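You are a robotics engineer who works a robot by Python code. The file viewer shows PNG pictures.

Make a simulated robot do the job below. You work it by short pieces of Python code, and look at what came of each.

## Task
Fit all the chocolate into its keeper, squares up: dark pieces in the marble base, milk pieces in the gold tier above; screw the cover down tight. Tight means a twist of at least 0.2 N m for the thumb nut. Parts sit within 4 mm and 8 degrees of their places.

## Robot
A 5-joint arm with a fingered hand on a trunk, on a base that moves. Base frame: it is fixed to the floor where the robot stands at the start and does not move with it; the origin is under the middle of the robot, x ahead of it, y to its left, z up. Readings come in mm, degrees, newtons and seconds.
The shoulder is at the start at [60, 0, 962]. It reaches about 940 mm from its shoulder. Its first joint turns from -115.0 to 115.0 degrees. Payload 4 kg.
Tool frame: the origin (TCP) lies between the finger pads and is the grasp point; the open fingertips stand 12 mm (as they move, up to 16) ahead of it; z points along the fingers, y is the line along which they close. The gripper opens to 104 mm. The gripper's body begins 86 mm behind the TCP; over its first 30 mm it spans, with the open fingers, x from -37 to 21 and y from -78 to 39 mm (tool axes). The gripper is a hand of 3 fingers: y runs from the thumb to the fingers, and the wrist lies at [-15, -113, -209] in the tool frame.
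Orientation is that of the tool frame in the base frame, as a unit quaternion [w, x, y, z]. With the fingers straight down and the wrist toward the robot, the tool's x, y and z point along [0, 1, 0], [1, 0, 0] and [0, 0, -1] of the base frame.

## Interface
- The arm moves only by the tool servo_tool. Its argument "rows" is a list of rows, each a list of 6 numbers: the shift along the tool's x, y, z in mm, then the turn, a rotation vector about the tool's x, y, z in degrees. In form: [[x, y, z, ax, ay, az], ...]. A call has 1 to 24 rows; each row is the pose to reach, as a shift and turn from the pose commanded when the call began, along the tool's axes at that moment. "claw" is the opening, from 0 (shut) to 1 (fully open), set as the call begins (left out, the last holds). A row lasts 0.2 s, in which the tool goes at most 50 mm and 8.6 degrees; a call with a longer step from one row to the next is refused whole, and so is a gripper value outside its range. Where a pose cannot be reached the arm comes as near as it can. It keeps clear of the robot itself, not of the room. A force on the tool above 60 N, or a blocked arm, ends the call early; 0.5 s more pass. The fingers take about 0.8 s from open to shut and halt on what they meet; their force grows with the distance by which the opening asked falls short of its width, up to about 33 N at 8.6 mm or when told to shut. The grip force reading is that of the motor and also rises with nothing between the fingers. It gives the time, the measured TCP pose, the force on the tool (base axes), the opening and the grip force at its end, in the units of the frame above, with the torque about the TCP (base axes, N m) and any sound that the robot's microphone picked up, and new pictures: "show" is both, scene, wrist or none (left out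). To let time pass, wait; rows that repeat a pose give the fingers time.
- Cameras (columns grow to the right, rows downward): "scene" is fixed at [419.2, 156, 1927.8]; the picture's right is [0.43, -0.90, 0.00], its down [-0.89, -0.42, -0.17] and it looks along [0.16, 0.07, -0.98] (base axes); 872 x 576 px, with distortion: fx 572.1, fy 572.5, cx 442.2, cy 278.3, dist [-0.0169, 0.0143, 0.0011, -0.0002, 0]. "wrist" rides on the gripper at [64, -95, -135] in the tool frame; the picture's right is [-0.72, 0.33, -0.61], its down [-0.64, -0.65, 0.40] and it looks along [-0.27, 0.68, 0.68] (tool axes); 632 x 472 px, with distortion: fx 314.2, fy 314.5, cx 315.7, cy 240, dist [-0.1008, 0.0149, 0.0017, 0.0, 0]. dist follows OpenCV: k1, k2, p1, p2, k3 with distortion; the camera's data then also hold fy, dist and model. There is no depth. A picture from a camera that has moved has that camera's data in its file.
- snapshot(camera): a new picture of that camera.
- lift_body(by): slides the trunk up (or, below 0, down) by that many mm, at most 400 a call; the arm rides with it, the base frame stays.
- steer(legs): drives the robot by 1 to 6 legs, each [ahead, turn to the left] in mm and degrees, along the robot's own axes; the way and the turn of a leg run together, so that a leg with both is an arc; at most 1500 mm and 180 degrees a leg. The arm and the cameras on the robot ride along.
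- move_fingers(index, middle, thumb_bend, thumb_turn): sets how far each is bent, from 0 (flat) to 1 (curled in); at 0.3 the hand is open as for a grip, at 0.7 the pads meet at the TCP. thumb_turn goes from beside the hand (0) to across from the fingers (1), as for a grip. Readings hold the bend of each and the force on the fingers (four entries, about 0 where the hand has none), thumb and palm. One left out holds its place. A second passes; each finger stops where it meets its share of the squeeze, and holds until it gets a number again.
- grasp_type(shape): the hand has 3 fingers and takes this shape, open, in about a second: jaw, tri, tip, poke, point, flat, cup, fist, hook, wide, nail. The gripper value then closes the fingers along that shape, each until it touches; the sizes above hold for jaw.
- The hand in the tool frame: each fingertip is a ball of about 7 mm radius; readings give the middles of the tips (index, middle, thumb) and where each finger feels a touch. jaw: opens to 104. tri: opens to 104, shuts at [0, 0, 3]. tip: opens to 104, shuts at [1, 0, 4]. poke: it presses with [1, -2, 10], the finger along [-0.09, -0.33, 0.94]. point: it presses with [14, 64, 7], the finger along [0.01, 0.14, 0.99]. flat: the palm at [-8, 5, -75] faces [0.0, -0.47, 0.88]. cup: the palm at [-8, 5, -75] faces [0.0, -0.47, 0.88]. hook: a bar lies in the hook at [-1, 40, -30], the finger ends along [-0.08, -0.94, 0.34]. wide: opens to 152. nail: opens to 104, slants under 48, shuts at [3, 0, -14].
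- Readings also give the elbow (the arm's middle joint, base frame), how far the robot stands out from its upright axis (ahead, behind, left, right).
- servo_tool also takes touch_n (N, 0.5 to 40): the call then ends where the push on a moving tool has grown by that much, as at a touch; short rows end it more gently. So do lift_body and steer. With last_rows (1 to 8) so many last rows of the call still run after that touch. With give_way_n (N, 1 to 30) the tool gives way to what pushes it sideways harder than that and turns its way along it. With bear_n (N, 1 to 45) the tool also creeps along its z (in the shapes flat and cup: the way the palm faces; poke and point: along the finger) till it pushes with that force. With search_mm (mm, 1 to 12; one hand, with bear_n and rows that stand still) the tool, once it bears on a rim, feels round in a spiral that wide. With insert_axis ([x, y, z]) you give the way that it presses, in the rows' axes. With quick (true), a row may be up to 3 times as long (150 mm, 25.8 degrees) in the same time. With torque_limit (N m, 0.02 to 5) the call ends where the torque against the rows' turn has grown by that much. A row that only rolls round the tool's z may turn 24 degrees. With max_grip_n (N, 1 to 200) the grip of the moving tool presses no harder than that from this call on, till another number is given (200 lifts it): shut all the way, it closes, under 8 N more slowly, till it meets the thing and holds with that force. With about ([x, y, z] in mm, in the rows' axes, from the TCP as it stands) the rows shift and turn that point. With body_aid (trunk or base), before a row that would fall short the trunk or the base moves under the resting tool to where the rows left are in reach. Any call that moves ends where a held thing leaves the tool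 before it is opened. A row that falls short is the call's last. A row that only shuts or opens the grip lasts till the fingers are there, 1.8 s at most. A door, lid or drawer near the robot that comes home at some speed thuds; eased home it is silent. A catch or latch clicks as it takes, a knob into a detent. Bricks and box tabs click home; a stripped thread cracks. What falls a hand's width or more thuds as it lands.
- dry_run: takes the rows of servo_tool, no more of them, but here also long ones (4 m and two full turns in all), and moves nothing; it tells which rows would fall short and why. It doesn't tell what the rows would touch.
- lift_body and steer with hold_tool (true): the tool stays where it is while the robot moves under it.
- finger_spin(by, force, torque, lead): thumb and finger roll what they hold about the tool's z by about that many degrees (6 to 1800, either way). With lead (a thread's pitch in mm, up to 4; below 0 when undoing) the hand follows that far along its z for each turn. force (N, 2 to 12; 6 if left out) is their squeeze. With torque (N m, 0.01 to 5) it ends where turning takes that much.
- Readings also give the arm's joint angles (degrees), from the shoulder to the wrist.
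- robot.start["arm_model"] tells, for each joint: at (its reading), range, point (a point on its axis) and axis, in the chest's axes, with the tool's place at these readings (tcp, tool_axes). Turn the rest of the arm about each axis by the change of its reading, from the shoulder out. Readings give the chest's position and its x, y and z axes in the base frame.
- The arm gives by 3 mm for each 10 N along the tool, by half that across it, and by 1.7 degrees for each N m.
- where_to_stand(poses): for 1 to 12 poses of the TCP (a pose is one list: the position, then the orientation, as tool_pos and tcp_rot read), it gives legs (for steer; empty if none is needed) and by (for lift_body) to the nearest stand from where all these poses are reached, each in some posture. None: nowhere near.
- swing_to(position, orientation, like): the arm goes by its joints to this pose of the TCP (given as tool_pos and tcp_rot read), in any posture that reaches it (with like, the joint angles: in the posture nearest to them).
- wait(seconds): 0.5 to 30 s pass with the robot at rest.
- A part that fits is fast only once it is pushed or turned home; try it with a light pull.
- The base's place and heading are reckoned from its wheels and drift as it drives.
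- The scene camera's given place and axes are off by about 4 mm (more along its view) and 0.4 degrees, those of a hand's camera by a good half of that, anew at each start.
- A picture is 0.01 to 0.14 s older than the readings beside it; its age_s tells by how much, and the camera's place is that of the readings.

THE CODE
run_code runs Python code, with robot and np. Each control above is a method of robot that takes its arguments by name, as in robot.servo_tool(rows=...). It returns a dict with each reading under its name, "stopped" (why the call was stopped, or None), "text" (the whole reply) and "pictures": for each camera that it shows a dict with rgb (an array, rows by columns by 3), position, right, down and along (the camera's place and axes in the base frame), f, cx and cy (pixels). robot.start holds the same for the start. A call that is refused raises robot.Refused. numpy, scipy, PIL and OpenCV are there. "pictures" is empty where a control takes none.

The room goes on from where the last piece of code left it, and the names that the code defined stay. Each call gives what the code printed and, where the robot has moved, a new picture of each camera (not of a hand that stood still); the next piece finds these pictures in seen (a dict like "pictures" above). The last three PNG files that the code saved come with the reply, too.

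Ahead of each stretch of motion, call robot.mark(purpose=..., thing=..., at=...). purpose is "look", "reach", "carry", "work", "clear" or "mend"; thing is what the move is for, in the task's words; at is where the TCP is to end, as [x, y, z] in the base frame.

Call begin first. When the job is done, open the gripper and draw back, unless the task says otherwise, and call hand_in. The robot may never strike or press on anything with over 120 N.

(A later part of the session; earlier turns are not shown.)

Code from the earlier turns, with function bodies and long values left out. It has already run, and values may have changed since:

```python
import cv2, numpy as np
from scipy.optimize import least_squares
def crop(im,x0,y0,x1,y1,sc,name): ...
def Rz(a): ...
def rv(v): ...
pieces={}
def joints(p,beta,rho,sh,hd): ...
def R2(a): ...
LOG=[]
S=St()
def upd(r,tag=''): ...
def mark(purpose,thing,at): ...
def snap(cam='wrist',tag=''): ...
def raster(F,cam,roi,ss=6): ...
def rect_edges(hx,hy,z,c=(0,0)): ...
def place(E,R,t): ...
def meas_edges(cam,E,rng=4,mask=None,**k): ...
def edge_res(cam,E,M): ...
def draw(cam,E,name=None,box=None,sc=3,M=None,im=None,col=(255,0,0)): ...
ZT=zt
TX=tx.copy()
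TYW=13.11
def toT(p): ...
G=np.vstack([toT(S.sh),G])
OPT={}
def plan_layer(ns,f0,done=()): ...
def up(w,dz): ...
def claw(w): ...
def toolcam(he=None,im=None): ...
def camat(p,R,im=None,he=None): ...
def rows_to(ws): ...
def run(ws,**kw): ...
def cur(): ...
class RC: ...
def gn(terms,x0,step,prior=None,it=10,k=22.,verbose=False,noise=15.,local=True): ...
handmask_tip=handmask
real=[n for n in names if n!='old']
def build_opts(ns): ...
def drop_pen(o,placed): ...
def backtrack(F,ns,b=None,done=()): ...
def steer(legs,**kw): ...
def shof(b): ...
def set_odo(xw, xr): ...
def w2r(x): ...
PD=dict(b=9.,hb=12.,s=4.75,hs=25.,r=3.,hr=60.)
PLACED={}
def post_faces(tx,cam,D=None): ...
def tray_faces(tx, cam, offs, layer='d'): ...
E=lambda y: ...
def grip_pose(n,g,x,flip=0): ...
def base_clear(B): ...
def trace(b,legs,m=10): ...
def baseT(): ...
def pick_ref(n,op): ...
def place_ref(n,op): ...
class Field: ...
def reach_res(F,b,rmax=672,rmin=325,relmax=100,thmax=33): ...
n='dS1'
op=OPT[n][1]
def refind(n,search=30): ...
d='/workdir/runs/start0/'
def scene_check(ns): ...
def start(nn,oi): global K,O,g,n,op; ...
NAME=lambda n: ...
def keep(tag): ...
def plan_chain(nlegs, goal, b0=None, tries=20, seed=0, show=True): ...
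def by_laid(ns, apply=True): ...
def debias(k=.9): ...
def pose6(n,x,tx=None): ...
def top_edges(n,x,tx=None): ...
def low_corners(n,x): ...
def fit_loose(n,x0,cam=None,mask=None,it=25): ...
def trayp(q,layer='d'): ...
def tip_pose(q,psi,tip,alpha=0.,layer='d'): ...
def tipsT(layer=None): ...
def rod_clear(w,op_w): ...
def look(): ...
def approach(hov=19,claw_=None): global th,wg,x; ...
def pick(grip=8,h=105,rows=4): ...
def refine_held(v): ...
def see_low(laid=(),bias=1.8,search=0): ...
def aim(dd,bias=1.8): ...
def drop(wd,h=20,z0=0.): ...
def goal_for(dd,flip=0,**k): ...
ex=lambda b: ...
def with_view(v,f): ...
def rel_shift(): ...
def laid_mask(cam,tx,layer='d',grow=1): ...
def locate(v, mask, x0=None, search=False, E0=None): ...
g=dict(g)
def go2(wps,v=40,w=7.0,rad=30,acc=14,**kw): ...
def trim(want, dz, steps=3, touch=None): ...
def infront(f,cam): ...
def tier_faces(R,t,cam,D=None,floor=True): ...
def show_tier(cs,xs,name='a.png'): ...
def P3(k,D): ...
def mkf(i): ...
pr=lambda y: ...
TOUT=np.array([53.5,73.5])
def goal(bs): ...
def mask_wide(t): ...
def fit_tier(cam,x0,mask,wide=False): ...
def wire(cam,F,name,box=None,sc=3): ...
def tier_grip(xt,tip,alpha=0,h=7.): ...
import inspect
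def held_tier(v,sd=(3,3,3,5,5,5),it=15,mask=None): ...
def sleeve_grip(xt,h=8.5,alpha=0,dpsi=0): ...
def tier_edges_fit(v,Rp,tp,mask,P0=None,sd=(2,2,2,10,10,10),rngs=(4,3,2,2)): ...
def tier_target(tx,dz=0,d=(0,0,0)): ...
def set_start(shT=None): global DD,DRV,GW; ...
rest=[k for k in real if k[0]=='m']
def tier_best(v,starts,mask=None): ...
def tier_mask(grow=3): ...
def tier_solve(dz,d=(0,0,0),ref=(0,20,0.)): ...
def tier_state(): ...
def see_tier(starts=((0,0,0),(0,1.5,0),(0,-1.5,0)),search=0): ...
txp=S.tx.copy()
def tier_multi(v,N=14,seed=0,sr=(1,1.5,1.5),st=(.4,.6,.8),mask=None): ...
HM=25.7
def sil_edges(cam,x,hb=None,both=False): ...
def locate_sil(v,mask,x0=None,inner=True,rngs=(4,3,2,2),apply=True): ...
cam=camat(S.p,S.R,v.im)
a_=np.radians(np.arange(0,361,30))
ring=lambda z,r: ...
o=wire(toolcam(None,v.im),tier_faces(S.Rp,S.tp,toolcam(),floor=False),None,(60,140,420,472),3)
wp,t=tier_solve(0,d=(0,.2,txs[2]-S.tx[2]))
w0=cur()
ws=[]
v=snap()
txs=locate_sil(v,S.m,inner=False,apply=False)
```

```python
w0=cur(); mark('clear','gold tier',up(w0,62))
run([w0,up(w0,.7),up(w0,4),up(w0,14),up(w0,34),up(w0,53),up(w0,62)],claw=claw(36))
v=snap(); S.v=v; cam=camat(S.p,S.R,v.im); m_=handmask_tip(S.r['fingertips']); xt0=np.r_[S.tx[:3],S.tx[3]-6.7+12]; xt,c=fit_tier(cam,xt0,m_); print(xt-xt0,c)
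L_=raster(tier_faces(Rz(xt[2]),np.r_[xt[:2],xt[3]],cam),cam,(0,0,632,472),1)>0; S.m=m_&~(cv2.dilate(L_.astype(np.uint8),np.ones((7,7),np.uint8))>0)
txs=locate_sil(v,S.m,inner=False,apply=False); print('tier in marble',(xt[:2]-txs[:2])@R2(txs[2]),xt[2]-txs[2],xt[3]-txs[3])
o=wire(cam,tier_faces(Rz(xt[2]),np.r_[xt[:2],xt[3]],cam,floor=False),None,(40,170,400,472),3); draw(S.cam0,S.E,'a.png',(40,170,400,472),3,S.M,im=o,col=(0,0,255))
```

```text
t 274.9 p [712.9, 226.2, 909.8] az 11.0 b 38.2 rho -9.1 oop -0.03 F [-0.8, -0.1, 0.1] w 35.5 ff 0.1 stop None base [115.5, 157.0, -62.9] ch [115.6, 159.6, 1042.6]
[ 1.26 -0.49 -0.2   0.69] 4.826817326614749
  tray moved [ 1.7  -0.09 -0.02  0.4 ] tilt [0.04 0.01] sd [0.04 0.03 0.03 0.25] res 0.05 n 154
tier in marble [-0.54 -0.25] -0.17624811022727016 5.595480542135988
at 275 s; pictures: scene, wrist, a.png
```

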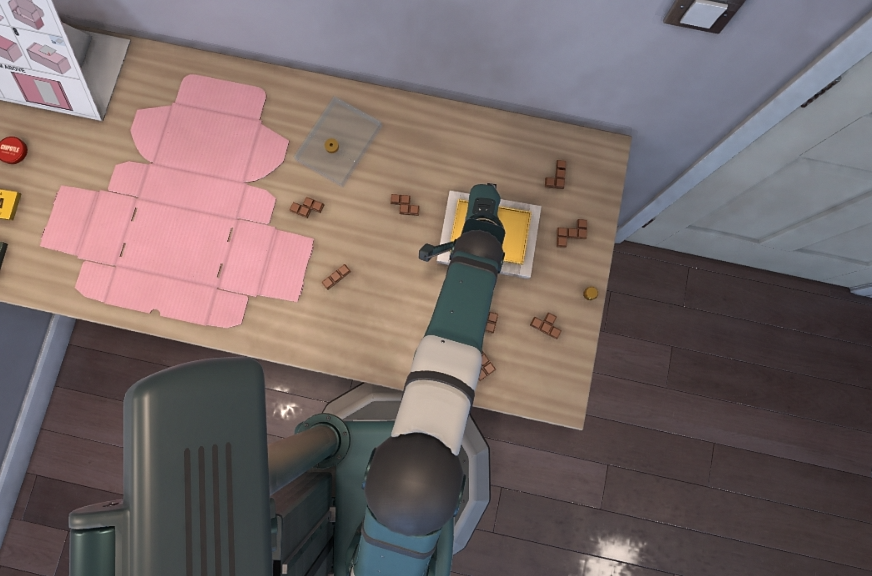

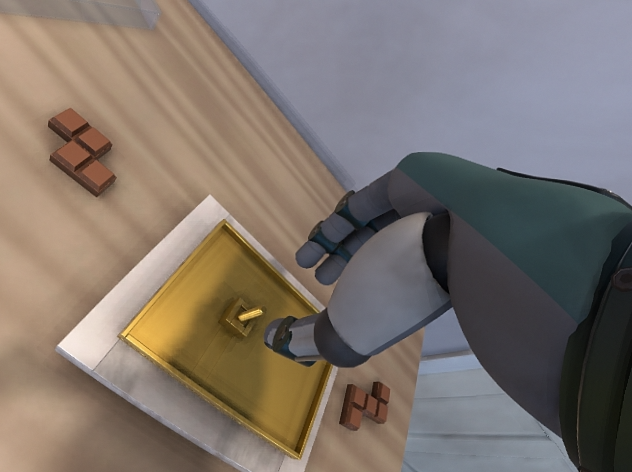

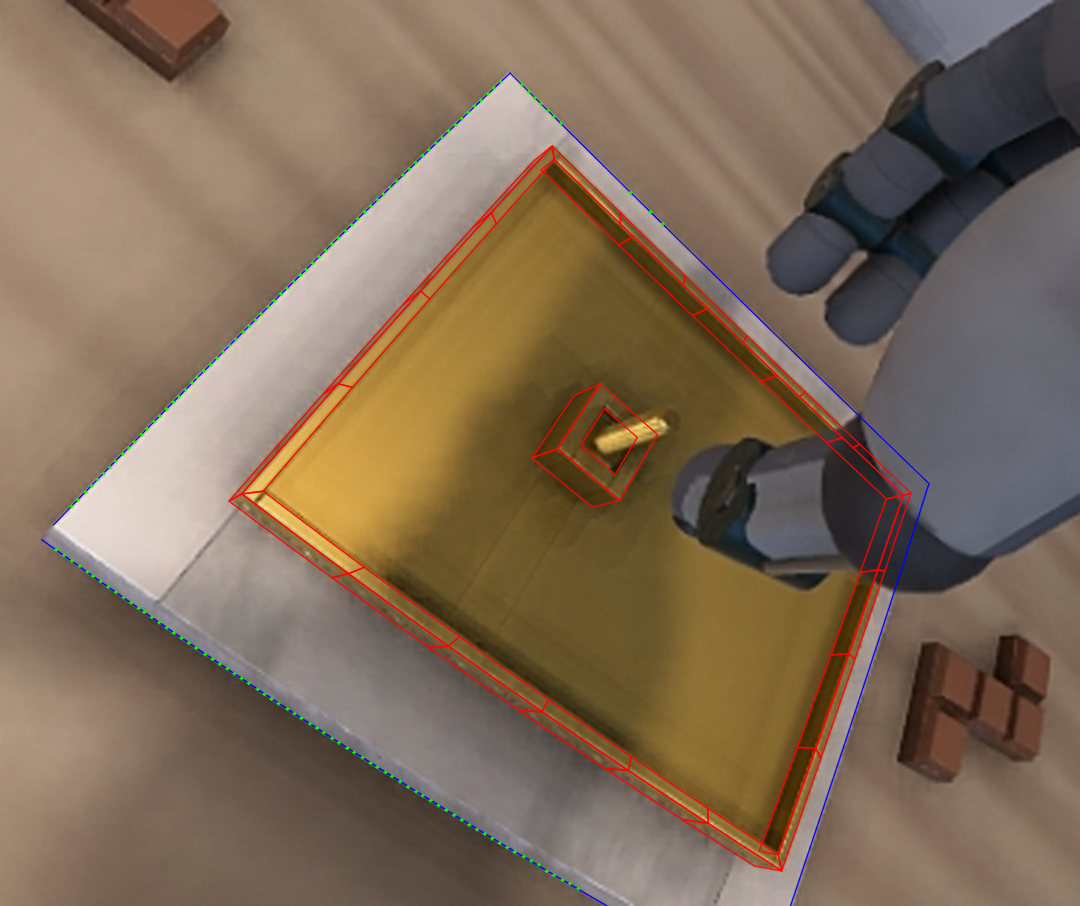

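```python
src=r'''
TREL=np.array([-.5,-.25,-.18,5.5])   # the tier's bottom middle in the marble's axes
def marble_of(tx):
    # tx: the tier's frame, its height given as the marble's rim would be
    yaw=tx[2]-TREL[2]; return np.r_[tx[:2]-R2(yaw)@TREL[:2],yaw,tx[3]+5.3-TREL[3]]
def box_sil(cam,x,h,z0,z1):
    cl=R2(-x[2])@(cam.t[:2]-x[:2])
    return [(e0 if cl@nn-hh>0 else e1) for e1,e0,nn,hh in zip(rect_edges(h[0],h[1],z1),rect_edges(h[0],h[1],z0),[(0,-1),(1,0),(0,1),(-1,0)],[h[1],h[0],h[1],h[0]])]
def both_sil(cam,x):
    m=marble_of(x); Em=place(box_sil(cam,m,TX[6:8],-HM,0),Rz(-TREL[2]),np.r_[-TREL[:2],5.3-TREL[3]])
    return Em,box_sil(cam,x,TOUT,5.3,15.3)
def find_both(cam,x0,mask,span):
    I=cv2.GaussianBlur(cam.im.astype(np.float32),(0,0),.8); feat=(I[...,2]-I[...,0])/(I[...,0]+15); H,W=feat.shape; Em,Et=both_sil(cam,x0); A=[];B=[]
    for E_,sg in ((Em,1),(Et,-1)):
        for a,b in E_:
            e=(b-a)/np.linalg.norm(b-a); nn=np.array([e[1],-e[0],0]); X=a+(b-a)*np.linspace(.03,.97,30)[:,None]; A.append(X-sg*nn*2.2); B.append(X+sg*nn*2.2)
    P_=np.array([np.vstack(A),np.vstack(B)]); best=(-1e9,None)
    for a in (-2,-1,0,1,2):
        Q=P_@Rz(x0[2]+a).T
        for dx in np.arange(-span,span+.1,1.5):
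            for dy in np.arange(-span,span+.1,1.5):
                X=Q+[x0[0]+dx,x0[1]+dy,x0[3]]; p=cam.proj(X); q=(X-cam.t)@cam.R; i=np.clip(p[...,1].round().astype(int),0,H-1); j=np.clip(p[...,0].round().astype(int),0,W-1)
                ok=((p[...,0]>0)&(p[...,0]<W-1)&(p[...,1]>0)&(p[...,1]<H-1)&(q[...,2]>20)&(np.hypot(q[...,0],q[...,1])<1.6*q[...,2])&mask[i,j]).all(0); f=feat[i,j]
                s=(np.clip(f[0]-f[1],-.25,.25)*ok).sum()-.002*(dx*dx+dy*dy)/max(span,1)
                if s>best[0]: best=(s,np.array(x0[:4])+[dx,dy,a,0])
    return best[1]
def post_mask(tx,cam,grow=2,layer='d'):
    D=dict(PD)
    if layer=='m': D['hb']=27.; D['hs']=27.1
    F=post_faces(tx,cam,D); zc=tx[3]-6.7+(7 if layer=='d' else 22); F=[(np.c_[f[:,:2],np.maximum(f[:,2],zc)],c) for f,c in F]
    L=raster(F,cam,(0,0,cam.im.shape[1],cam.im.shape[0]),1)>0
    return ~(cv2.dilate(L.astype(np.uint8),np.ones((2*grow+1,)*2,np.uint8))>0)
def milk_mask(cam,tx,grow=1,low=False):
    F=[(f,c) for f,c in tray_faces(tx,cam,PLACED,'m') if c!=20 and (low or c>=6)]+[(f,c) for f,c in post_faces(tx,cam) if c>=40]
    F=[(f,c) for f,c in F if infront(f,cam)]; L=raster(F,cam,(0,0,632,472),1)>0
    return ~(cv2.dilate(L.astype(np.uint8),np.ones((2*grow+1,)*2,np.uint8))>0)
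def tier_sil_mask(cam,tx,grow):
    L=raster(tier_faces(Rz(tx[2]),np.r_[tx[:2],tx[3]+5.3],cam),cam,(0,0,632,472),1)>0
    return ~(cv2.dilate(L.astype(np.uint8),np.ones((2*grow+1,)*2,np.uint8))>0)
locate_d=locate
def locate(v,mask,x0=None,search=False,rc=True):
    cam=camat(S.p,S.R,v.im); x0=w2r(TX[:4]) if x0 is None else x0[:4]
    if search: x0=find_both(cam,x0,mask,search)
    Em,Et=both_sil(cam,x0); E=lambda y:place(Em+Et,rv([y[4],y[5],0])@Rz(y[2]),np.array([y[0],y[1],y[3]])); y0=np.r_[x0,0,0]; y=y0.copy()
    for rng in (4,3,2,2):
        tx=np.r_[y[:4],TX[4:]]; m=mask&milk_mask(cam,tx,0); EE=E(y)
        M=meas_edges(cam,EE[:4],rng,mask=m&tier_sil_mask(cam,tx,0),step=3)+meas_edges(cam,EE[4:],rng,mask=m,step=3)
        o=least_squares(lambda y:np.r_[edge_res(cam,E(y),M),(y-y0)/np.array([20,20,3,3,.1,.1] if rng<4 else [20,20,1,1,.02,.02])*.3],y,loss='cauchy',f_scale=.25 if rng<3 else 1.); y=o.x
    S.M=M; S.E=E(y); S.cam0=cam; sd=np.sqrt(np.diag(np.linalg.inv(o.jac.T@o.jac)))*.3; c=np.array([y[0],y[1],y[3]]); Q=rv([y[4],y[5],0]).T
    c2=cam.copy(); c2.R=Q@cam.R; c2.t=Q@(cam.t-c)+c; tx=np.r_[y[:4],TX[4:]]
    print('  tier moved',y[:4]-w2r(TX[:4]),'tilt',y[4:],'sd',sd[:4],'res %.2f n'%np.median(abs(o.fun)),[len(k[0]) for k in M])
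    if rc:
        xt=np.r_[tx[:3],tx[3]+5.3]; T=RC(c2,lambda x,cc:tier_faces(Rz(x[2]),np.r_[x[:2],x[3]],cc),xt,mask=mask&milk_mask(c2,tx,1,True),m=3,ss=4); z0=xt[3]
        x,sd,c=gn([(T,[0,1,2,3])],xt,[.25,.25,.2,.3],it=12,k=30,prior=lambda y:(y[3:]-z0)/.3); e=x-xt; S.rc=np.r_[e[:2]@R2(tx[2]),e[2:]]; print('   by its faces',S.rc,'%.2f'%c)
    set_odo(TX,tx); S.tx=tx; return tx,c2
'''
open(d+'/lib33.py','w').write(src); exec(src)
S.m=handmask_tip(S.r['fingertips']); tx,S.c2=locate(v,S.m,search=6); draw(S.cam0,S.E,'a.png',(40,170,400,472),3,S.M)
f0=set_start(); print(G[0]); build_opts(rest); F=plan_layer(rest,f0,()); plan=backtrack(F,rest,None,())
```

```text
tier moved [ 1.31 -0.43 -0.21  0.96] tilt [-0.09  0.17] sd [0.03 0.02 0.03 0.06] res 0.09 n [33, 47, 68, 70, 29, 38, 44, 45]
   by its faces [-0.15  0.02 -0.02 -0.24] 4.60
[162.88  73.69]
mS1 7 [(2.3, -20, 21, 0, 0, 0), (4.5, 90, 39, 0, 0, 0), (4.5, 0, 39, 9, 0, 0), (4.8, 0, 39, 9, 0, 0), (6.0, -90, 39, 0, 0, 1), (7.0, 90, 19, 19, 0, 0), (9.1, -90, 19, 19, 0, 1)]
mS2 7 [(1.0, 90, 39, 9, 0, 0), (1.0, 90, 39, 9, 0, 0), (2.3, 110, 21, 0, 0, 0), (3.8, -90, 39, 9, 0, 1), (3.9, -90, 39, 9, 0, 1), (4.6, 0, 19, 19, 0, 0), (5.2, 0, 19, 19, 0, 0)]
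mI 9 [(2.7, 90, 19, 0, 0, 0), (3.5, 90, 19, 10, 0, 0), (3.6, 90, 19, 10, 0, 0), (4.2, -90, 19, 0, 0, 1), (4.3, 90, 19, 0, 1, 0), (5.0, -90, 19, 10, 0, 1), (5.0, 90, 19, 10, 1, 0)]
mL 2 [(4.3, 0, 19, 4, 0, 0), (5.1, 0, 39, 11, 0, 0)]
mZ1 8 [(3.1, 90, 19, 0, 0, 0), (4.7, 90, 39, 16, 0, 0), (6.3, -90, 39, 16, 0, 1), (6.6, 0, 19, 19, 0, 0), (7.8, 0, 19, 19, 1, 0), (7.9, -90, 39, 16, 0, 0), (8.2, 0, 19, 19, 1, 0)]
mZ2 5 [(4.2, 0, 39, 16, 0, 0), (4.3, 90, 19, 19, 0, 0), (5.7, -90, 19, 19, 0, 1), (5.9, 90, 19, 19, 1, 0), (6.1, -90, 19, 19, 0, 0)]
mT 2 [(4.5, 0, 19, 14, 0, 0), (7.2, 90, 19, 19, 1, 0)]
mP 5 [(1.6, 0, 39, 0, 0, 0), (1.9, 0, 39, 6, 0, 0), (4.0, 90, 39, 11, 0, 0), (5.2, 0, 39, 0, 1, 0), (5.3, 0, 39, 6, 1, 0)]
cost 33.159203
from [162.88  73.69]
mI opt 1 face ps2 90 c2 [ 20. -60.] w 19 off 0 flip 0 0 th -19 pick [162.88  73.69] r 368 place [ 510. -640.] r 529 clear 16.0 drop 5.8
mZ2 opt 1 face ps2 90 c2 [-39.   0.] w 19 off 19 flip 0 0 th -3 pick [ 510. -640.] r 513 place [ 690. -550.] r 459 clear 15.8 drop 0.0
mS2 opt 2 face ps2 90 c2 [21. 10.] w 39 off 9 flip 0 0 th -11 pick [ 690. -550.] r 629 place [ 660. -610.] r 538 clear 7.6 drop 0.0
mL opt 1 face ps2 0 c2 [-40.  41.] w 19 off 4 flip 0 0 th -26 pick [ 660. -610.] r 432 place [150. 350.] r 491 clear 6.5 drop 11.6
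mP opt 2 face ps2 0 c2 [ 30. -24.] w 39 off 0 flip 0 0 th -5 pick [150. 350.] r 382 place [120.  20.] r 543 clear 16.8 drop 5.8
mZ1 opt 0 face ps2 90 c2 [-20. -20.] w 19 off 0 flip 0 0 th -18 pick [120.  20.] r 563 place [ 540. -550.] r 461 clear 4.6 drop 11.6
mT opt 1 face ps2 0 c2 [20. 41.] w 19 off 14 flip 0 0 th 3 pick [ 540. -550.] r 311 place [150. -40.] r 506 clear 3.6 drop 11.6
mS1 opt 6 corner ps2 -21 c2 [-20. -50.] w 22 off 0 flip 0 0 th -18 pick [150. -40.] r 598 place [150. 470.] r 638 clear 16.4 drop 11.6
at 275 s; pictures: a.png
```

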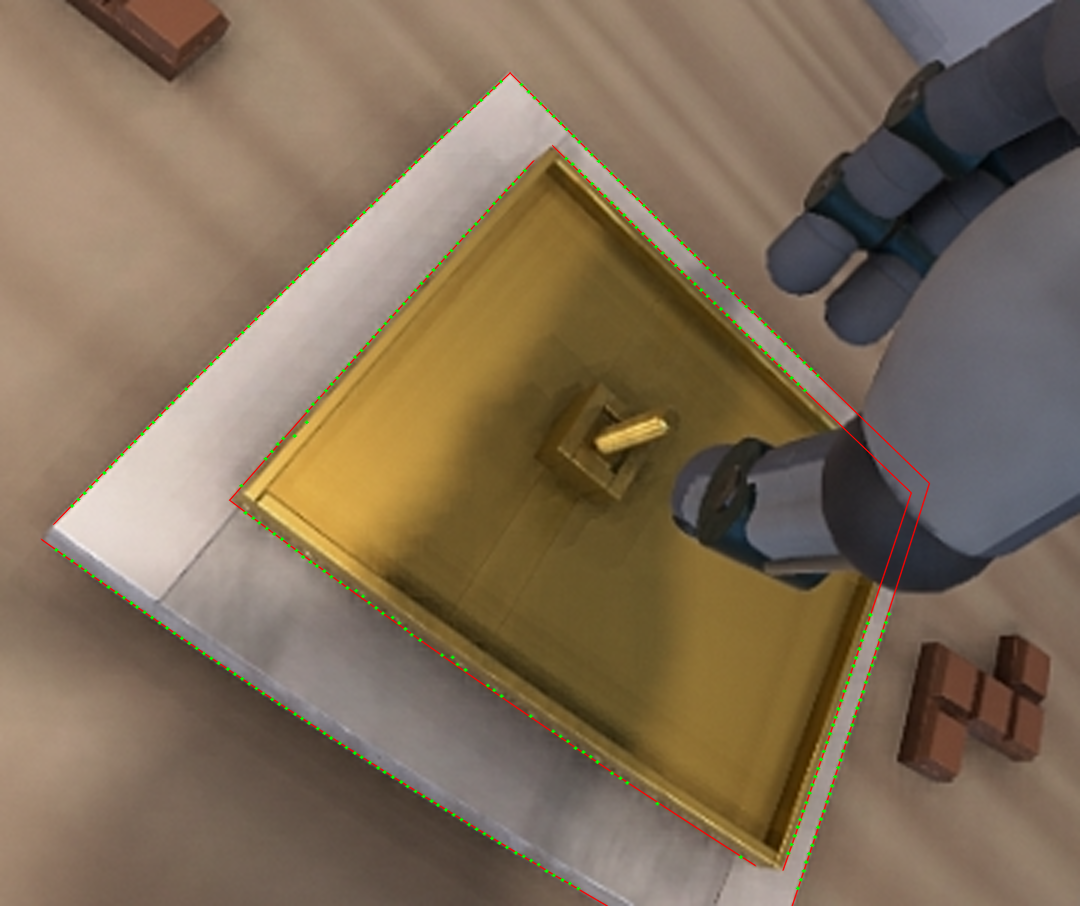

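```python
drop_pen0=drop_pen
def drop_pen(o,pl): return drop_pen0(o,pl)*o.get('wt',1)
def replan(done=None,wt=None,shT=None):
    global F,plan,rest
    done=[k for k in PLACED if k[0]=='m'] if done is None else done; rest=[k for k in real if k[0]=='m' and k not in done]
    import io,contextlib
    f0=set_start(shT)
    with contextlib.redirect_stdout(io.StringIO()): build_opts(rest)
    for k in rest:
        for o in OPT[k]: o['wt']=(wt or {'mZ1':2.5,'mZ2':2.5,'mS2':2.}).get(k,1)
    F=plan_layer(rest,f0,done); plan=backtrack(F,rest,None,done)
replan()
for k in rest: print(k,toT(pieces[k]['x'][:2]).round(),round(pieces[k]['x'][2]-TYW),[ (i,round(float(o['C'][0].min()),1)) for i,o in enumerate(OPT[k]) if o['C'][0].min()<90])
scene_check(rest)
```

```text
cost 35.2442
from [162.88  73.69]
mI opt 1 face ps2 90 c2 [ 20. -60.] w 19 off 0 flip 0 0 th -19 pick [162.88  73.69] r 368 place [ 510. -640.] r 529 clear 16.0 drop 5.8
mZ2 opt 1 face ps2 90 c2 [-39.   0.] w 19 off 19 flip 0 0 th -3 pick [ 510. -640.] r 513 place [ 690. -550.] r 459 clear 15.8 drop 0.0
mS2 opt 2 face ps2 90 c2 [21. 10.] w 39 off 9 flip 0 0 th -11 pick [ 690. -550.] r 629 place [ 660. -610.] r 538 clear 7.6 drop 0.0
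mL opt 1 face ps2 0 c2 [-40.  41.] w 19 off 4 flip 0 0 th -26 pick [ 660. -610.] r 432 place [150. 350.] r 491 clear 6.5 drop 11.6
mP opt 2 face ps2 0 c2 [ 30. -24.] w 39 off 0 flip 0 0 th -5 pick [150. 350.] r 382 place [120.  20.] r 543 clear 16.8 drop 5.8
mZ1 opt 0 face ps2 90 c2 [-20. -20.] w 19 off 0 flip 0 0 th -18 pick [120.  20.] r 563 place [ 540. -550.] r 461 clear 4.6 drop 29.0
mT opt 1 face ps2 0 c2 [20. 41.] w 19 off 14 flip 0 0 th 3 pick [ 540. -550.] r 311 place [150. -40.] r 506 clear 3.6 drop 11.6
mS1 opt 6 corner ps2 -21 c2 [-20. -50.] w 22 off 0 flip 0 0 th -18 pick [150. -40.] r 598 place [150. 470.] r 638 clear 16.4 drop 11.6
mS1 [719. 418.] -10 []
mS2 [780. 223.] 8 [(0, 4.6)]
mI [583. 316.] -39 [(0, 4.1), (1, 3.3), (2, 4.2), (3, 5.7), (4, 5.1), (5, 5.0), (6, 4.3), (7, 5.8), (8, 5.2)]
mL [924. -94.] 6 []
mZ1 [ 808. -157.] 8 [(0, 3.3), (1, 5.3)]
mZ2 [606.  22.] -3 []
mT [ 592. -104.] -16 []
mP [513.  -0.] -42 []
   mS1 [ 0.2  0.2 -0.2] 4.7;   mS2 [ 0.1  0.2 -0.3] 4.1;   mI [0.  0.1 0.2] 4.2;   mL [ 0.1 -0.3  0. ] 3.9;   mZ1 [ 0.3 -0.1  0.1] 3.8;   mZ2 [0.  0.3 0.2] 5.0;   mT [ 0.  -0.2 -0. ] 4.1;   mP [-0.2  0.   0.3] 7.0;
at 275 s; pictures: none, as the robot has not moved
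```

```python
replan(wt={'mZ1':6,'mZ2':6,'mS2':6})
```

```text
cost 40.109203
from [162.88  73.69]
mI opt 1 face ps2 90 c2 [ 20. -60.] w 19 off 0 flip 0 0 th -19 pick [162.88  73.69] r 368 place [ 510. -640.] r 529 clear 16.0 drop 5.8
mZ2 opt 1 face ps2 90 c2 [-39.   0.] w 19 off 19 flip 0 0 th -3 pick [ 510. -640.] r 513 place [ 690. -550.] r 459 clear 15.8 drop 0.0
mS2 opt 2 face ps2 90 c2 [21. 10.] w 39 off 9 flip 0 0 th -11 pick [ 690. -550.] r 629 place [ 660. -610.] r 538 clear 7.6 drop 0.0
mL opt 1 face ps2 0 c2 [-40.  41.] w 19 off 4 flip 0 0 th -26 pick [ 660. -610.] r 432 place [150. 350.] r 491 clear 6.5 drop 11.6
mP opt 2 face ps2 0 c2 [ 30. -24.] w 39 off 0 flip 0 0 th -5 pick [150. 350.] r 382 place [120.  20.] r 543 clear 16.8 drop 5.8
mZ1 opt 0 face ps2 90 c2 [-20. -20.] w 19 off 0 flip 0 0 th -18 pick [120.  20.] r 563 place [ 540. -550.] r 461 clear 4.6 drop 69.5
mT opt 1 face ps2 0 c2 [20. 41.] w 19 off 14 flip 0 0 th 3 pick [ 540. -550.] r 311 place [150. -40.] r 506 clear 3.6 drop 11.6
mS1 opt 6 corner ps2 -21 c2 [-20. -50.] w 22 off 0 flip 0 0 th -18 pick [150. -40.] r 598 place [150. 470.] r 638 clear 16.4 drop 11.6
at 275 s; pictures: none, as the robot has not moved
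```

```python
for k in rest:
    for i,o in enumerate(OPT[k]):
        if o['f1'] or o['f2']: continue
        print(k,i,int(o['ps2']),o['c2t'],'w',int(o['g']['w']),'off',round(o['g']['off']),'C %.1f'%o['C'].min(),{m:round(float(z),1) for m,z in o['dr'].items() if z>0})
```

```text
mS1 0 90 [-20. -50.] w 39 off 0 C 4.5 {'rim': 5.8, 'mZ1': 11.6, 'mZ2': 8.0}
mS1 1 90 [-39. -60.] w 19 off 19 C 7.0 {'rim': 5.8, 'mZ1': 11.6}
mS1 4 0 [-10. -41.] w 39 off 9 C 4.5 {'rim': 4.7, 'mZ1': 11.6, 'mP': 11.6}
mS1 5 0 [-30. -59.] w 39 off 9 C 4.8 {'rim': 5.8, 'mI': 11.6}
mS1 6 -20 [-20. -50.] w 21 off 0 C 2.3 {'rim': 4.7, 'mI': 11.6, 'mZ1': 11.6}
mS2 0 0 [20.  1.] w 19 off 19 C 4.6 {'rim': 3.9, 'mZ1': 11.6, 'mZ2': 9.4, 'mP': 11.6}
mS2 1 0 [40. 39.] w 19 off 19 C 5.2 {'rim': 5.8, 'mZ2': 9.4, 'mT': 11.6}
mS2 2 90 [21. 10.] w 39 off 9 C 1.0 {'mT': 11.6, 'mP': 11.6}
mS2 3 90 [39. 30.] w 39 off 9 C 1.0 {'rim': 3.9, 'mT': 11.6, 'mP': 11.6}
mS2 4 110 [30. 20.] w 21 off 0 C 2.3 {'rim': 3.4, 'mT': 11.6, 'mP': 11.6}
mI 0 90 [ 10. -60.] w 19 off 10 C 3.5 {'rim': 5.8, 'mS1': 11.2, 'mZ1': 7.7, 'mP': 11.2}
mI 1 90 [ 20. -60.] w 19 off 0 C 2.7 {'rim': 5.8, 'mP': 11.6}
mI 2 90 [ 30. -60.] w 19 off 10 C 3.6 {'rim': 5.8, 'mP': 11.2}
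mL 0 0 [-30.  56.] w 39 off 11 C 5.1 {'rim': 5.8, 'mT': 11.6}
mL 1 0 [-40.  41.] w 19 off 4 C 4.3 {'rim': 5.8, 'mZ2': 11.6}
mZ1 0 90 [-20. -20.] w 19 off 0 C 3.1 {'mS1': 11.6, 'mI': 4.3, 'mZ2': 11.6}
mZ1 1 90 [-36. -30.] w 39 off 16 C 4.7 {'rim': 4.7, 'mS1': 11.6, 'mL': 8.0, 'mZ2': 11.6}
mZ1 2 0 [-40. -39.] w 19 off 19 C 8.5 {'rim': 5.8, 'mS1': 11.6}
mZ1 5 -90 [-36. -30.] w 39 off 16 C 7.9 {'rim': 3.9, 'mS1': 11.6, 'mL': 9.4, 'mZ2': 11.6}
mZ1 7 0 [-40. -39.] w 19 off 19 C 6.6 {'rim': 5.8, 'mS1': 11.6}
mZ2 0 0 [-10.  36.] w 39 off 16 C 4.2 {'rim': 4.7, 'mS2': 8.0, 'mL': 11.6, 'mT': 11.6}
mZ2 1 90 [-39.   0.] w 19 off 19 C 4.3 {'mS1': 5.4, 'mL': 11.6, 'mZ1': 11.6}
mZ2 2 -90 [-39.   0.] w 19 off 19 C 6.1 {'rim': 0.7, 'mL': 11.6, 'mZ1': 11.6}
mT 1 0 [20. 41.] w 19 off 14 C 4.5 {'rim': 3.9, 'mS2': 11.6, 'mZ2': 11.6}
mP 0 0 [ 30. -30.] w 39 off 6 C 1.9 {'rim': 5.8, 'mS1': 11.2, 'mZ1': 11.2}
mP 2 0 [ 30. -24.] w 39 off 0 C 1.6 {'rim': 5.8, 'mS1': 7.5, 'mZ1': 11.6}
mP 4 90 [ 21. -30.] w 39 off 11 C 4.0 {'rim': 4.7, 'mS2': 11.6, 'mI': 11.6}
at 275 s; pictures: none, as the robot has not moved
```

```python
def drop_pen(o,pl):
    p=drop_pen0(o,pl); return p+(o.get('wt',1)-1 if p>1.1 else 0)
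replan(wt={'mZ1':12,'mZ2':12,'mS2':12})
replan(wt={'mZ1':1,'mZ2':12,'mS2':12})
```

```text
cost 38.65137
from [162.88  73.69]
mZ1 opt 0 face ps2 90 c2 [-20. -20.] w 19 off 0 flip 0 0 th -23 pick [162.88  73.69] r 528 place [ 420. -610.] r 551 clear 5.4 drop 0.0
mZ2 opt 0 face ps2 0 c2 [-10.  36.] w 39 off 16 flip 0 0 th -22 pick [120. 290.] r 418 place [120. 320.] r 540 clear 2.9 drop 4.7
mS2 opt 2 face ps2 90 c2 [21. 10.] w 39 off 9 flip 0 0 th -20 pick [ 540. -550.] r 648 place [ 540. -550.] r 501 clear 7.6 drop 0.0
mT opt 1 face ps2 0 c2 [20. 41.] w 19 off 14 flip 0 0 th 3 pick [ 540. -550.] r 311 place [150. -40.] r 506 clear 3.6 drop 11.6
mI opt 1 face ps2 90 c2 [ 20. -60.] w 19 off 0 flip 0 0 th -11 pick [150. -40.] r 449 place [ 630. -760.] r 621 clear 16.7 drop 5.8
mL opt 1 face ps2 0 c2 [-40.  41.] w 19 off 4 flip 0 0 th -23 pick [ 630. -760.] r 588 place [ 90. 350.] r 548 clear 6.4 drop 11.6
mP opt 2 face ps2 0 c2 [ 30. -24.] w 39 off 0 flip 0 0 th -1 pick [ 90. 350.] r 425 place [150. -40.] r 514 clear 16.8 drop 11.6
mS1 opt 6 corner ps2 -21 c2 [-20. -50.] w 22 off 0 flip 0 0 th -18 pick [150. -40.] r 598 place [150. 470.] r 638 clear 16.4 drop 11.6
cost 33.159203
from [162.88  73.69]
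mI opt 1 face ps2 90 c2 [ 20. -60.] w 19 off 0 flip 0 0 th -19 pick [162.88  73.69] r 368 place [ 510. -640.] r 529 clear 16.0 drop 5.8
mZ2 opt 1 face ps2 90 c2 [-39.   0.] w 19 off 19 flip 0 0 th -3 pick [ 510. -640.] r 513 place [ 690. -550.] r 459 clear 15.8 drop 0.0
mS2 opt 2 face ps2 90 c2 [21. 10.] w 39 off 9 flip 0 0 th -11 pick [ 690. -550.] r 629 place [ 660. -610.] r 538 clear 7.6 drop 0.0
mL opt 1 face ps2 0 c2 [-40.  41.] w 19 off 4 flip 0 0 th -26 pick [ 660. -610.] r 432 place [150. 350.] r 491 clear 6.5 drop 11.6
mP opt 2 face ps2 0 c2 [ 30. -24.] w 39 off 0 flip 0 0 th -5 pick [150. 350.] r 382 place [120.  20.] r 543 clear 16.8 drop 5.8
mZ1 opt 0 face ps2 90 c2 [-20. -20.] w 19 off 0 flip 0 0 th -18 pick [120.  20.] r 563 place [ 540. -550.] r 461 clear 4.6 drop 11.6
mT opt 1 face ps2 0 c2 [20. 41.] w 19 off 14 flip 0 0 th 3 pick [ 540. -550.] r 311 place [150. -40.] r 506 clear 3.6 drop 11.6
mS1 opt 6 corner ps2 -21 c2 [-20. -50.] w 22 off 0 flip 0 0 th -18 pick [150. -40.] r 598 place [150. 470.] r 638 clear 16.4 drop 11.6
at 275 s; pictures: none, as the robot has not moved
```

```python
keep('tier2'); start('mI',1); x=w2r(np.r_[pieces[n]['x'],ZT]); wg,th=grip_pose(n,g,x,op['f1']); print(wg,th,cur()); mark('reach',NAME(n),wg)
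r=robot.grasp_type(shape='nail'); upd(r,'shape'); approach()
```

```text
mI {'c': array([20.,  0.]), 'dir': 90, 'w': 19.0, 'off': np.float64(0.0), 'kind': 'face'} 0 [ 0 -3]
[511.95 436.67 794.33  41.64 -30.23] -19.547116361517915 [712.9  226.2  909.8   38.18  -9.09]
t 278.4 p [519.5, 428.9, 884.6] az 41.0 b 41.2 rho -29.1 oop 0.05 F [0.8, 0.6, -0.2] w 31.2 ff 0.0 stop None base [115.5, 156.9, -62.9] ch [115.3, 159.4, 1042.6]
time_s: 278.4
tool_pos: [519.5, 428.9, 884.6]
tcp_rot: [0.159, 0.223, 0.961, -0.033]
force: [0.8, 0.6, -0.2]
torque: [0.01, -0.02, 0.03]
width: 31.2
finger_force: 0.0
shape: nail
bend: [0.7, 0.93, 0.5, 1.0]
finger forces: [0.0, 0.1, 0.0, 0.0, 0.0, 0.0]
fingertips: [[1.8, 23.0, -13.8], [-8.9, -4.3, -47.1], [2.2, -23.2, -14.6]]
joint angles: [-103.9, 17.0, 0.0, 128.1, 0.0, -6.3, -29.3]
elbow: [244.1, 192.5, 1353.8]
out of reach, approached as far as the arm can: row 10 (row 10: the arm would meet the robot's body; short by 23.0 mm and 2.0 degrees)
joints allow a turn about the tool's z of: [0.0, 0.0]
trunk travel left (down, up): [-555.0, 435.0]
robot x, y, heading: [115.5, 156.9, -62.9]
stands out: [286.0, 286.0, 528.0, 326.0]
chest position: [115.3, 159.4, 1042.6]
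chest axes: [[0.4553, -0.8903, 0.0001], [0.8903, 0.4553, 0.0001], [-0.0001, 0.0, 1.0]]
  seen mI [-1.01  0.76  0.22  1.94] res 3.5 tips [ 32.29  19.08  95.72  29.74 -27.06  96.  ]
[ -8.51   8.62 -88.31   0.43  -1.19] -19.617456022418054
at 278 s; pictures: scene, wrist, b.png
```

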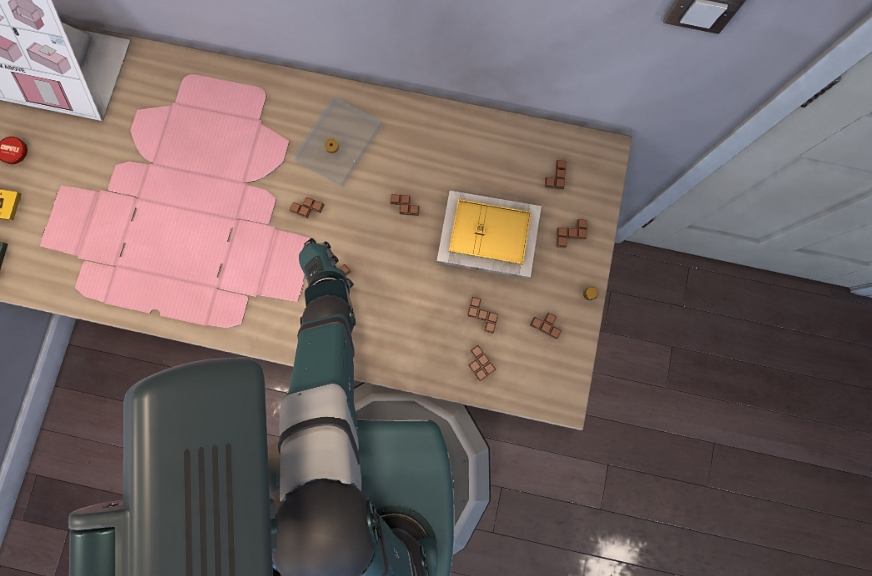

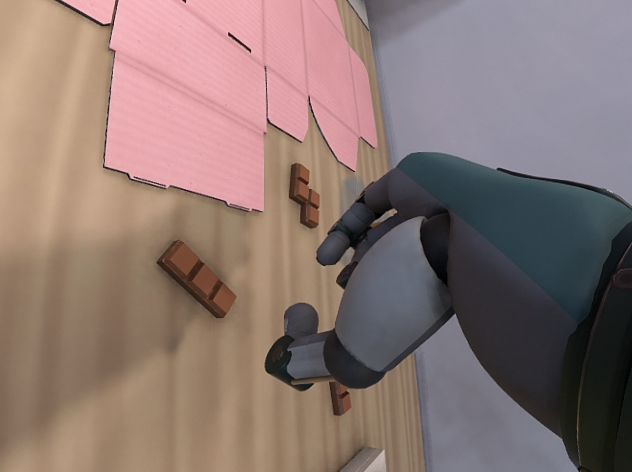

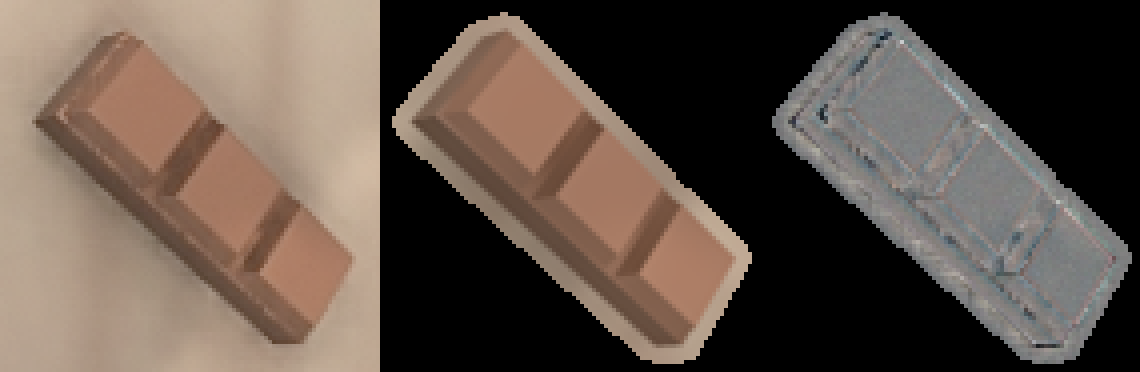

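```python
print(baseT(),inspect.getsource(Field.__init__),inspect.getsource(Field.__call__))
F1=Field(*pick_ref(n,op)); F2=Field(*place_ref(n,op)); print(F1(shof(baseT())))
FZ=Field(*pick_ref('mZ2',OPT['mZ2'][1]))
def gch(B):
    return np.r_[reach_res(F1,B[0],relmax=94),reach_res(F2,B[1],relmax=94),(F1(shof(B[0]))[0]-F2(shof(B[1]))[0])*3,reach_res(FZ,B[1],relmax=94)]
for nl in ([1,2],[1,3]): Lc,Bc,c=plan_chain(nl,gch,tries=14); print([np.round(F_(shof(b)),0) for F_,b in ((F1,Bc[0]),(F2,Bc[1]),(FZ,Bc[1]))])
js=[(abs(r['joint angles'][0]),r['joint angles'],t) for t,r in LOG if 'joint angles' in r]; js.sort(key=lambda x:-x[0]); print(js[:6])
```

```text
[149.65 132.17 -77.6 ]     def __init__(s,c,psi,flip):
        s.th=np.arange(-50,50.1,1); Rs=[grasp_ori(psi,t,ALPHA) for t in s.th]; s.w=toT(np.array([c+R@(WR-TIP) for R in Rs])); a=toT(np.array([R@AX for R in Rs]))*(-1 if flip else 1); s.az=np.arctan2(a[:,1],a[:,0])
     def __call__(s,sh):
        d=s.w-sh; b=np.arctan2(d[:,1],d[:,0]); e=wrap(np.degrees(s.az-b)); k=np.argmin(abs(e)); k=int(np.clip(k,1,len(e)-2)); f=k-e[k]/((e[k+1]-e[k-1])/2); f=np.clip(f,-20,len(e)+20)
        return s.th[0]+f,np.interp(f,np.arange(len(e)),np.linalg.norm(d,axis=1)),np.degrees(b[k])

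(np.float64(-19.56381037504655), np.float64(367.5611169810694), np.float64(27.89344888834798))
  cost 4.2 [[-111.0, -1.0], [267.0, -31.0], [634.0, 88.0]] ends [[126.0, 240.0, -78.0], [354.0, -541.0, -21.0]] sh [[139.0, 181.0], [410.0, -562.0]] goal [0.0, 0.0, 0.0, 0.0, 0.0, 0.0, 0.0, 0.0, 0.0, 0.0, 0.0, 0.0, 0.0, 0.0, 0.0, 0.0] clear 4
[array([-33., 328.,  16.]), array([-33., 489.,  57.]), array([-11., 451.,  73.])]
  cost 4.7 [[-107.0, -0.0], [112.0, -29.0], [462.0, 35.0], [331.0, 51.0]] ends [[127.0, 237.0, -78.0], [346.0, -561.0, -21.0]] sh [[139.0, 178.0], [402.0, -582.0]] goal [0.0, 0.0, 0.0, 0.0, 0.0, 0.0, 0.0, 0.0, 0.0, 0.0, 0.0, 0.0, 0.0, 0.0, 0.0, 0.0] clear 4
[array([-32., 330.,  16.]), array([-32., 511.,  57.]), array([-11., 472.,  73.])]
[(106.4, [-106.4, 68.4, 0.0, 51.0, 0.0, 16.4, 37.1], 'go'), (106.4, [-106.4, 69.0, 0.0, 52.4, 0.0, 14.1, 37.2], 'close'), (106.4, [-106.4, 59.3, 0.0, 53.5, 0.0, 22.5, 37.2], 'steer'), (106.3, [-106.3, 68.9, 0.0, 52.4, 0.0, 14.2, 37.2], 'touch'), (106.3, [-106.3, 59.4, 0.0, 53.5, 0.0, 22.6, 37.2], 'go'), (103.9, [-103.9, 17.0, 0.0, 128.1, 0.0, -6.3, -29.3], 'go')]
at 278 s; pictures: none, as the robot has not moved
```

```python
ws=[cur()+(up(wg,19)-cur())*np.array([t**3,t**3,t,t,t]) for t in (.25,.5,.75,1)]+[wg]
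r=robot.dry_run(rows=rows_to(ws)); print(r['text']); print(joints(wg[:3],wg[3],wg[4],S.sh,S.hd))
```

```text
would fall short: row 1, 2, 3, 4, 5 (row 1: the arm would meet the robot's body; short by 17.0 mm and 0.0 degrees; the last pose is in reach with the trunk moved by 100.0 mm; with body_aid the robot looks for a place from which the rows are in reach)
fingertips at the last pose, as now bent (base frame): [[513.0, 461.0, 808.0], [501.0, 436.0, 842.0], [494.0, 419.0, 808.0]]
[-105.45   30.75  128.25  -20.68  -30.33]
at 278 s; pictures: scene, wrist
```

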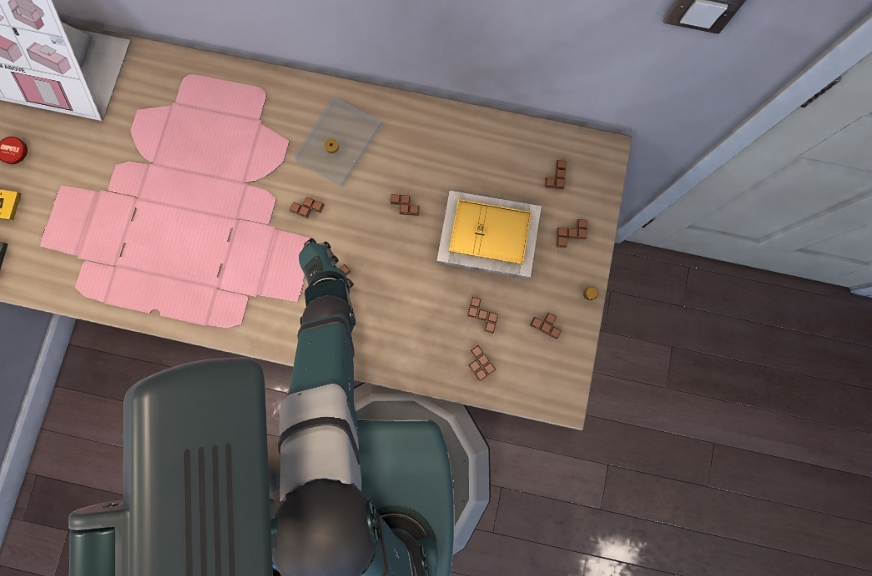

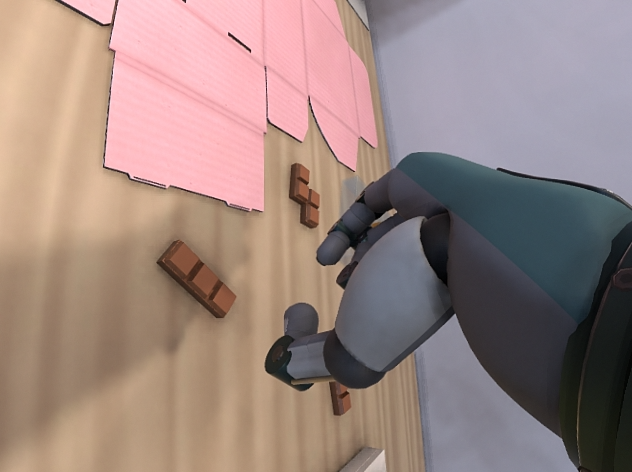

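```python
for dd_,aa in ((-30,6),(-40,5),(-50,4),(-60,3),(-70,2),(-80,0),(-20,8),(0,10),(-60,5)):
    B=trace(baseT(),[[dd_,aa]]); th_,r_,az=F1(shof(B[-1])); print(dd_,aa,'th %.0f r %.0f rel %.1f clear %.0f'%(th_,r_,az-B[-1,2],base_clear(B).min()))
```

```text
-30 6 th -23 r 352 rel 96.4 clear 7
-40 5 th -24 r 349 rel 96.2 clear 8
-50 4 th -25 r 346 rel 96.1 clear 8
-60 3 th -26 r 344 rel 95.9 clear 8
-70 2 th -27 r 341 rel 95.7 clear 9
-80 0 th -29 r 338 rel 96.9 clear 9
-20 8 th -22 r 353 rel 95.6 clear 2
0 10 th -19 r 358 rel 95.3 clear -6
-60 5 th -26 r 343 rel 93.9 clear 8
at 278 s; pictures: none, as the robot has not moved
```

```python
mark('reach',NAME(n),wg); r=steer([[-20,8]],hold_tool=True); print(r['joint angles']); refind(n,8)
x=S.x; wg,th=grip_pose(n,g,x,op['f1']); print(wg-cur(),th,joints(wg[:3],wg[3],wg[4],S.sh,S.hd))
print(robot.dry_run(rows=rows_to([up(wg,60),up(wg,19),wg]))['text'][:300])
```

```text
t 280.1 p [517.1, 429.3, 882.1] az 40.1 b 41.3 rho -30.2 oop 0.08 F [0.4, -0.3, 0.6] w 31.2 ff 0.1 stop None base [108.6, 167.6, -58.8] ch [109.4, 168.6, 1041.7]
[-99.1, 16.3, 0.0, 129.2, 0.0, -6.7, -30.2]
  found mI [-1.76 -1.2   0.3   0.  ] res 3.2
  base [147.37 145.57 -73.85]
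[ -6.59   6.18 -87.62   0.86  -1.78] -20.8286813409587 [-100.25   30.33  129.99  -22.49  -31.98]
every row is in reach
fingertips at the last pose, as now bent (base frame): [[514.0, 460.0, 808.0], [502.0, 435.0, 843.0], [495.0, 418.0, 809.0]]
at 280 s; pictures: scene, wrist, b.png
```

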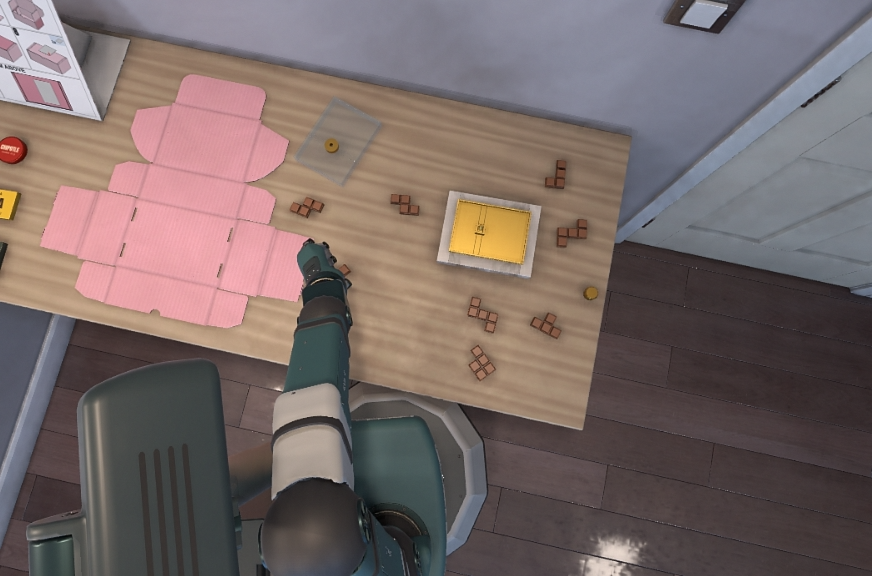

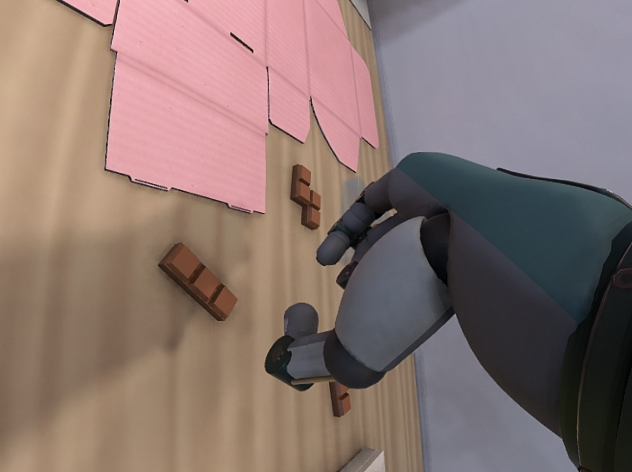

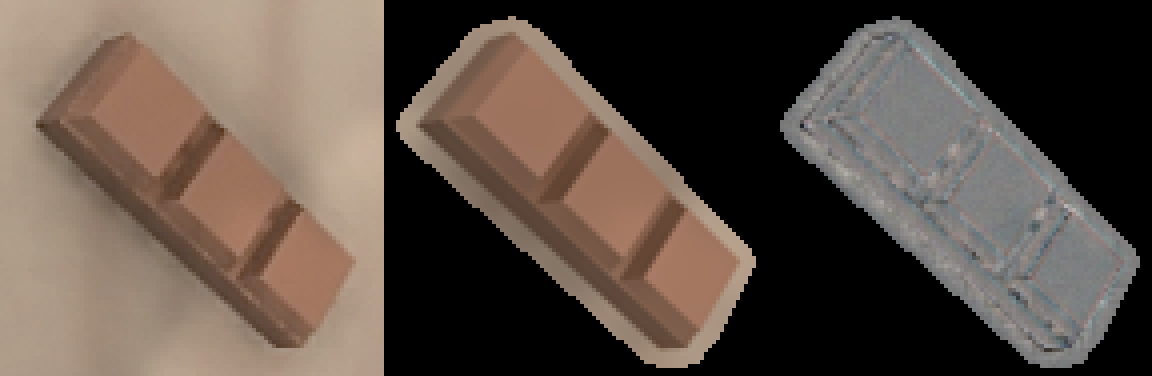

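```python
approach(); pick(8,h=90); refine_held(S.vheld)
```

```text
t 281.5 p [509.8, 435.8, 815.2] az 41.5 b 42.0 rho -32.0 oop -0.01 F [0.7, -0.8, -0.9] w 31.2 ff 0.1 stop None base [108.6, 167.5, -58.8] ch [109.4, 168.7, 1041.7]
  seen mI [-0.61 -0.02  0.09  1.32] res 3.1 tips [ 19.69  23.57  26.67  19.02 -22.63  27.01]
[  0.13  -0.3  -19.4    0.21  -0.05] -20.875377706083214
  touch at -2.0 [0.4, -1.2, 3.1] [3.3, 0.1, 0.0, 0.0, 0.1, 0.0] [[6.0, 18.9, -6.4], None, None] 
  closed 286.3 15.8 7.8 [9.0, 0.1, 0.0, 0.0, 8.4, 0.1] [[2.2, 9.1, -10.0], None, [2.1, -9.6, -11.6]] [0.29, -0.21, 3.02] None
  moved [ 0.65  0.57 -0.3  -2.19] tips [ 19.34  14.65   7.39  18.4  -15.75   6.96]
t 288.2 p [512.9, 436.3, 885.0] az 41.2 b 42.5 rho -32.1 oop 0.21 F [-0.1, -0.1, -0.4] w 16.2 ff 3.3 stop None base [108.6, 167.5, -58.8] ch [109.5, 168.6, 1041.7]
  held shift [-0.06 -0.48  0.11  0.62  0.02  0.87] res 3.2 tips [ 18.98  15.11   7.55  17.48 -15.85   8.47] [3.2, 3.2] [[3.3, 9.3, -13.8], None, [1.7, -10.5, -13.7]]
  refine [-0.01 -0.01 -0.13 -0.13  0.14 -0.  ] 3.17
  refine [-0.01  0.01  0.05 -0.1  -0.06  0.07] 3.16
at 288 s; pictures: scene, wrist, b.png
```

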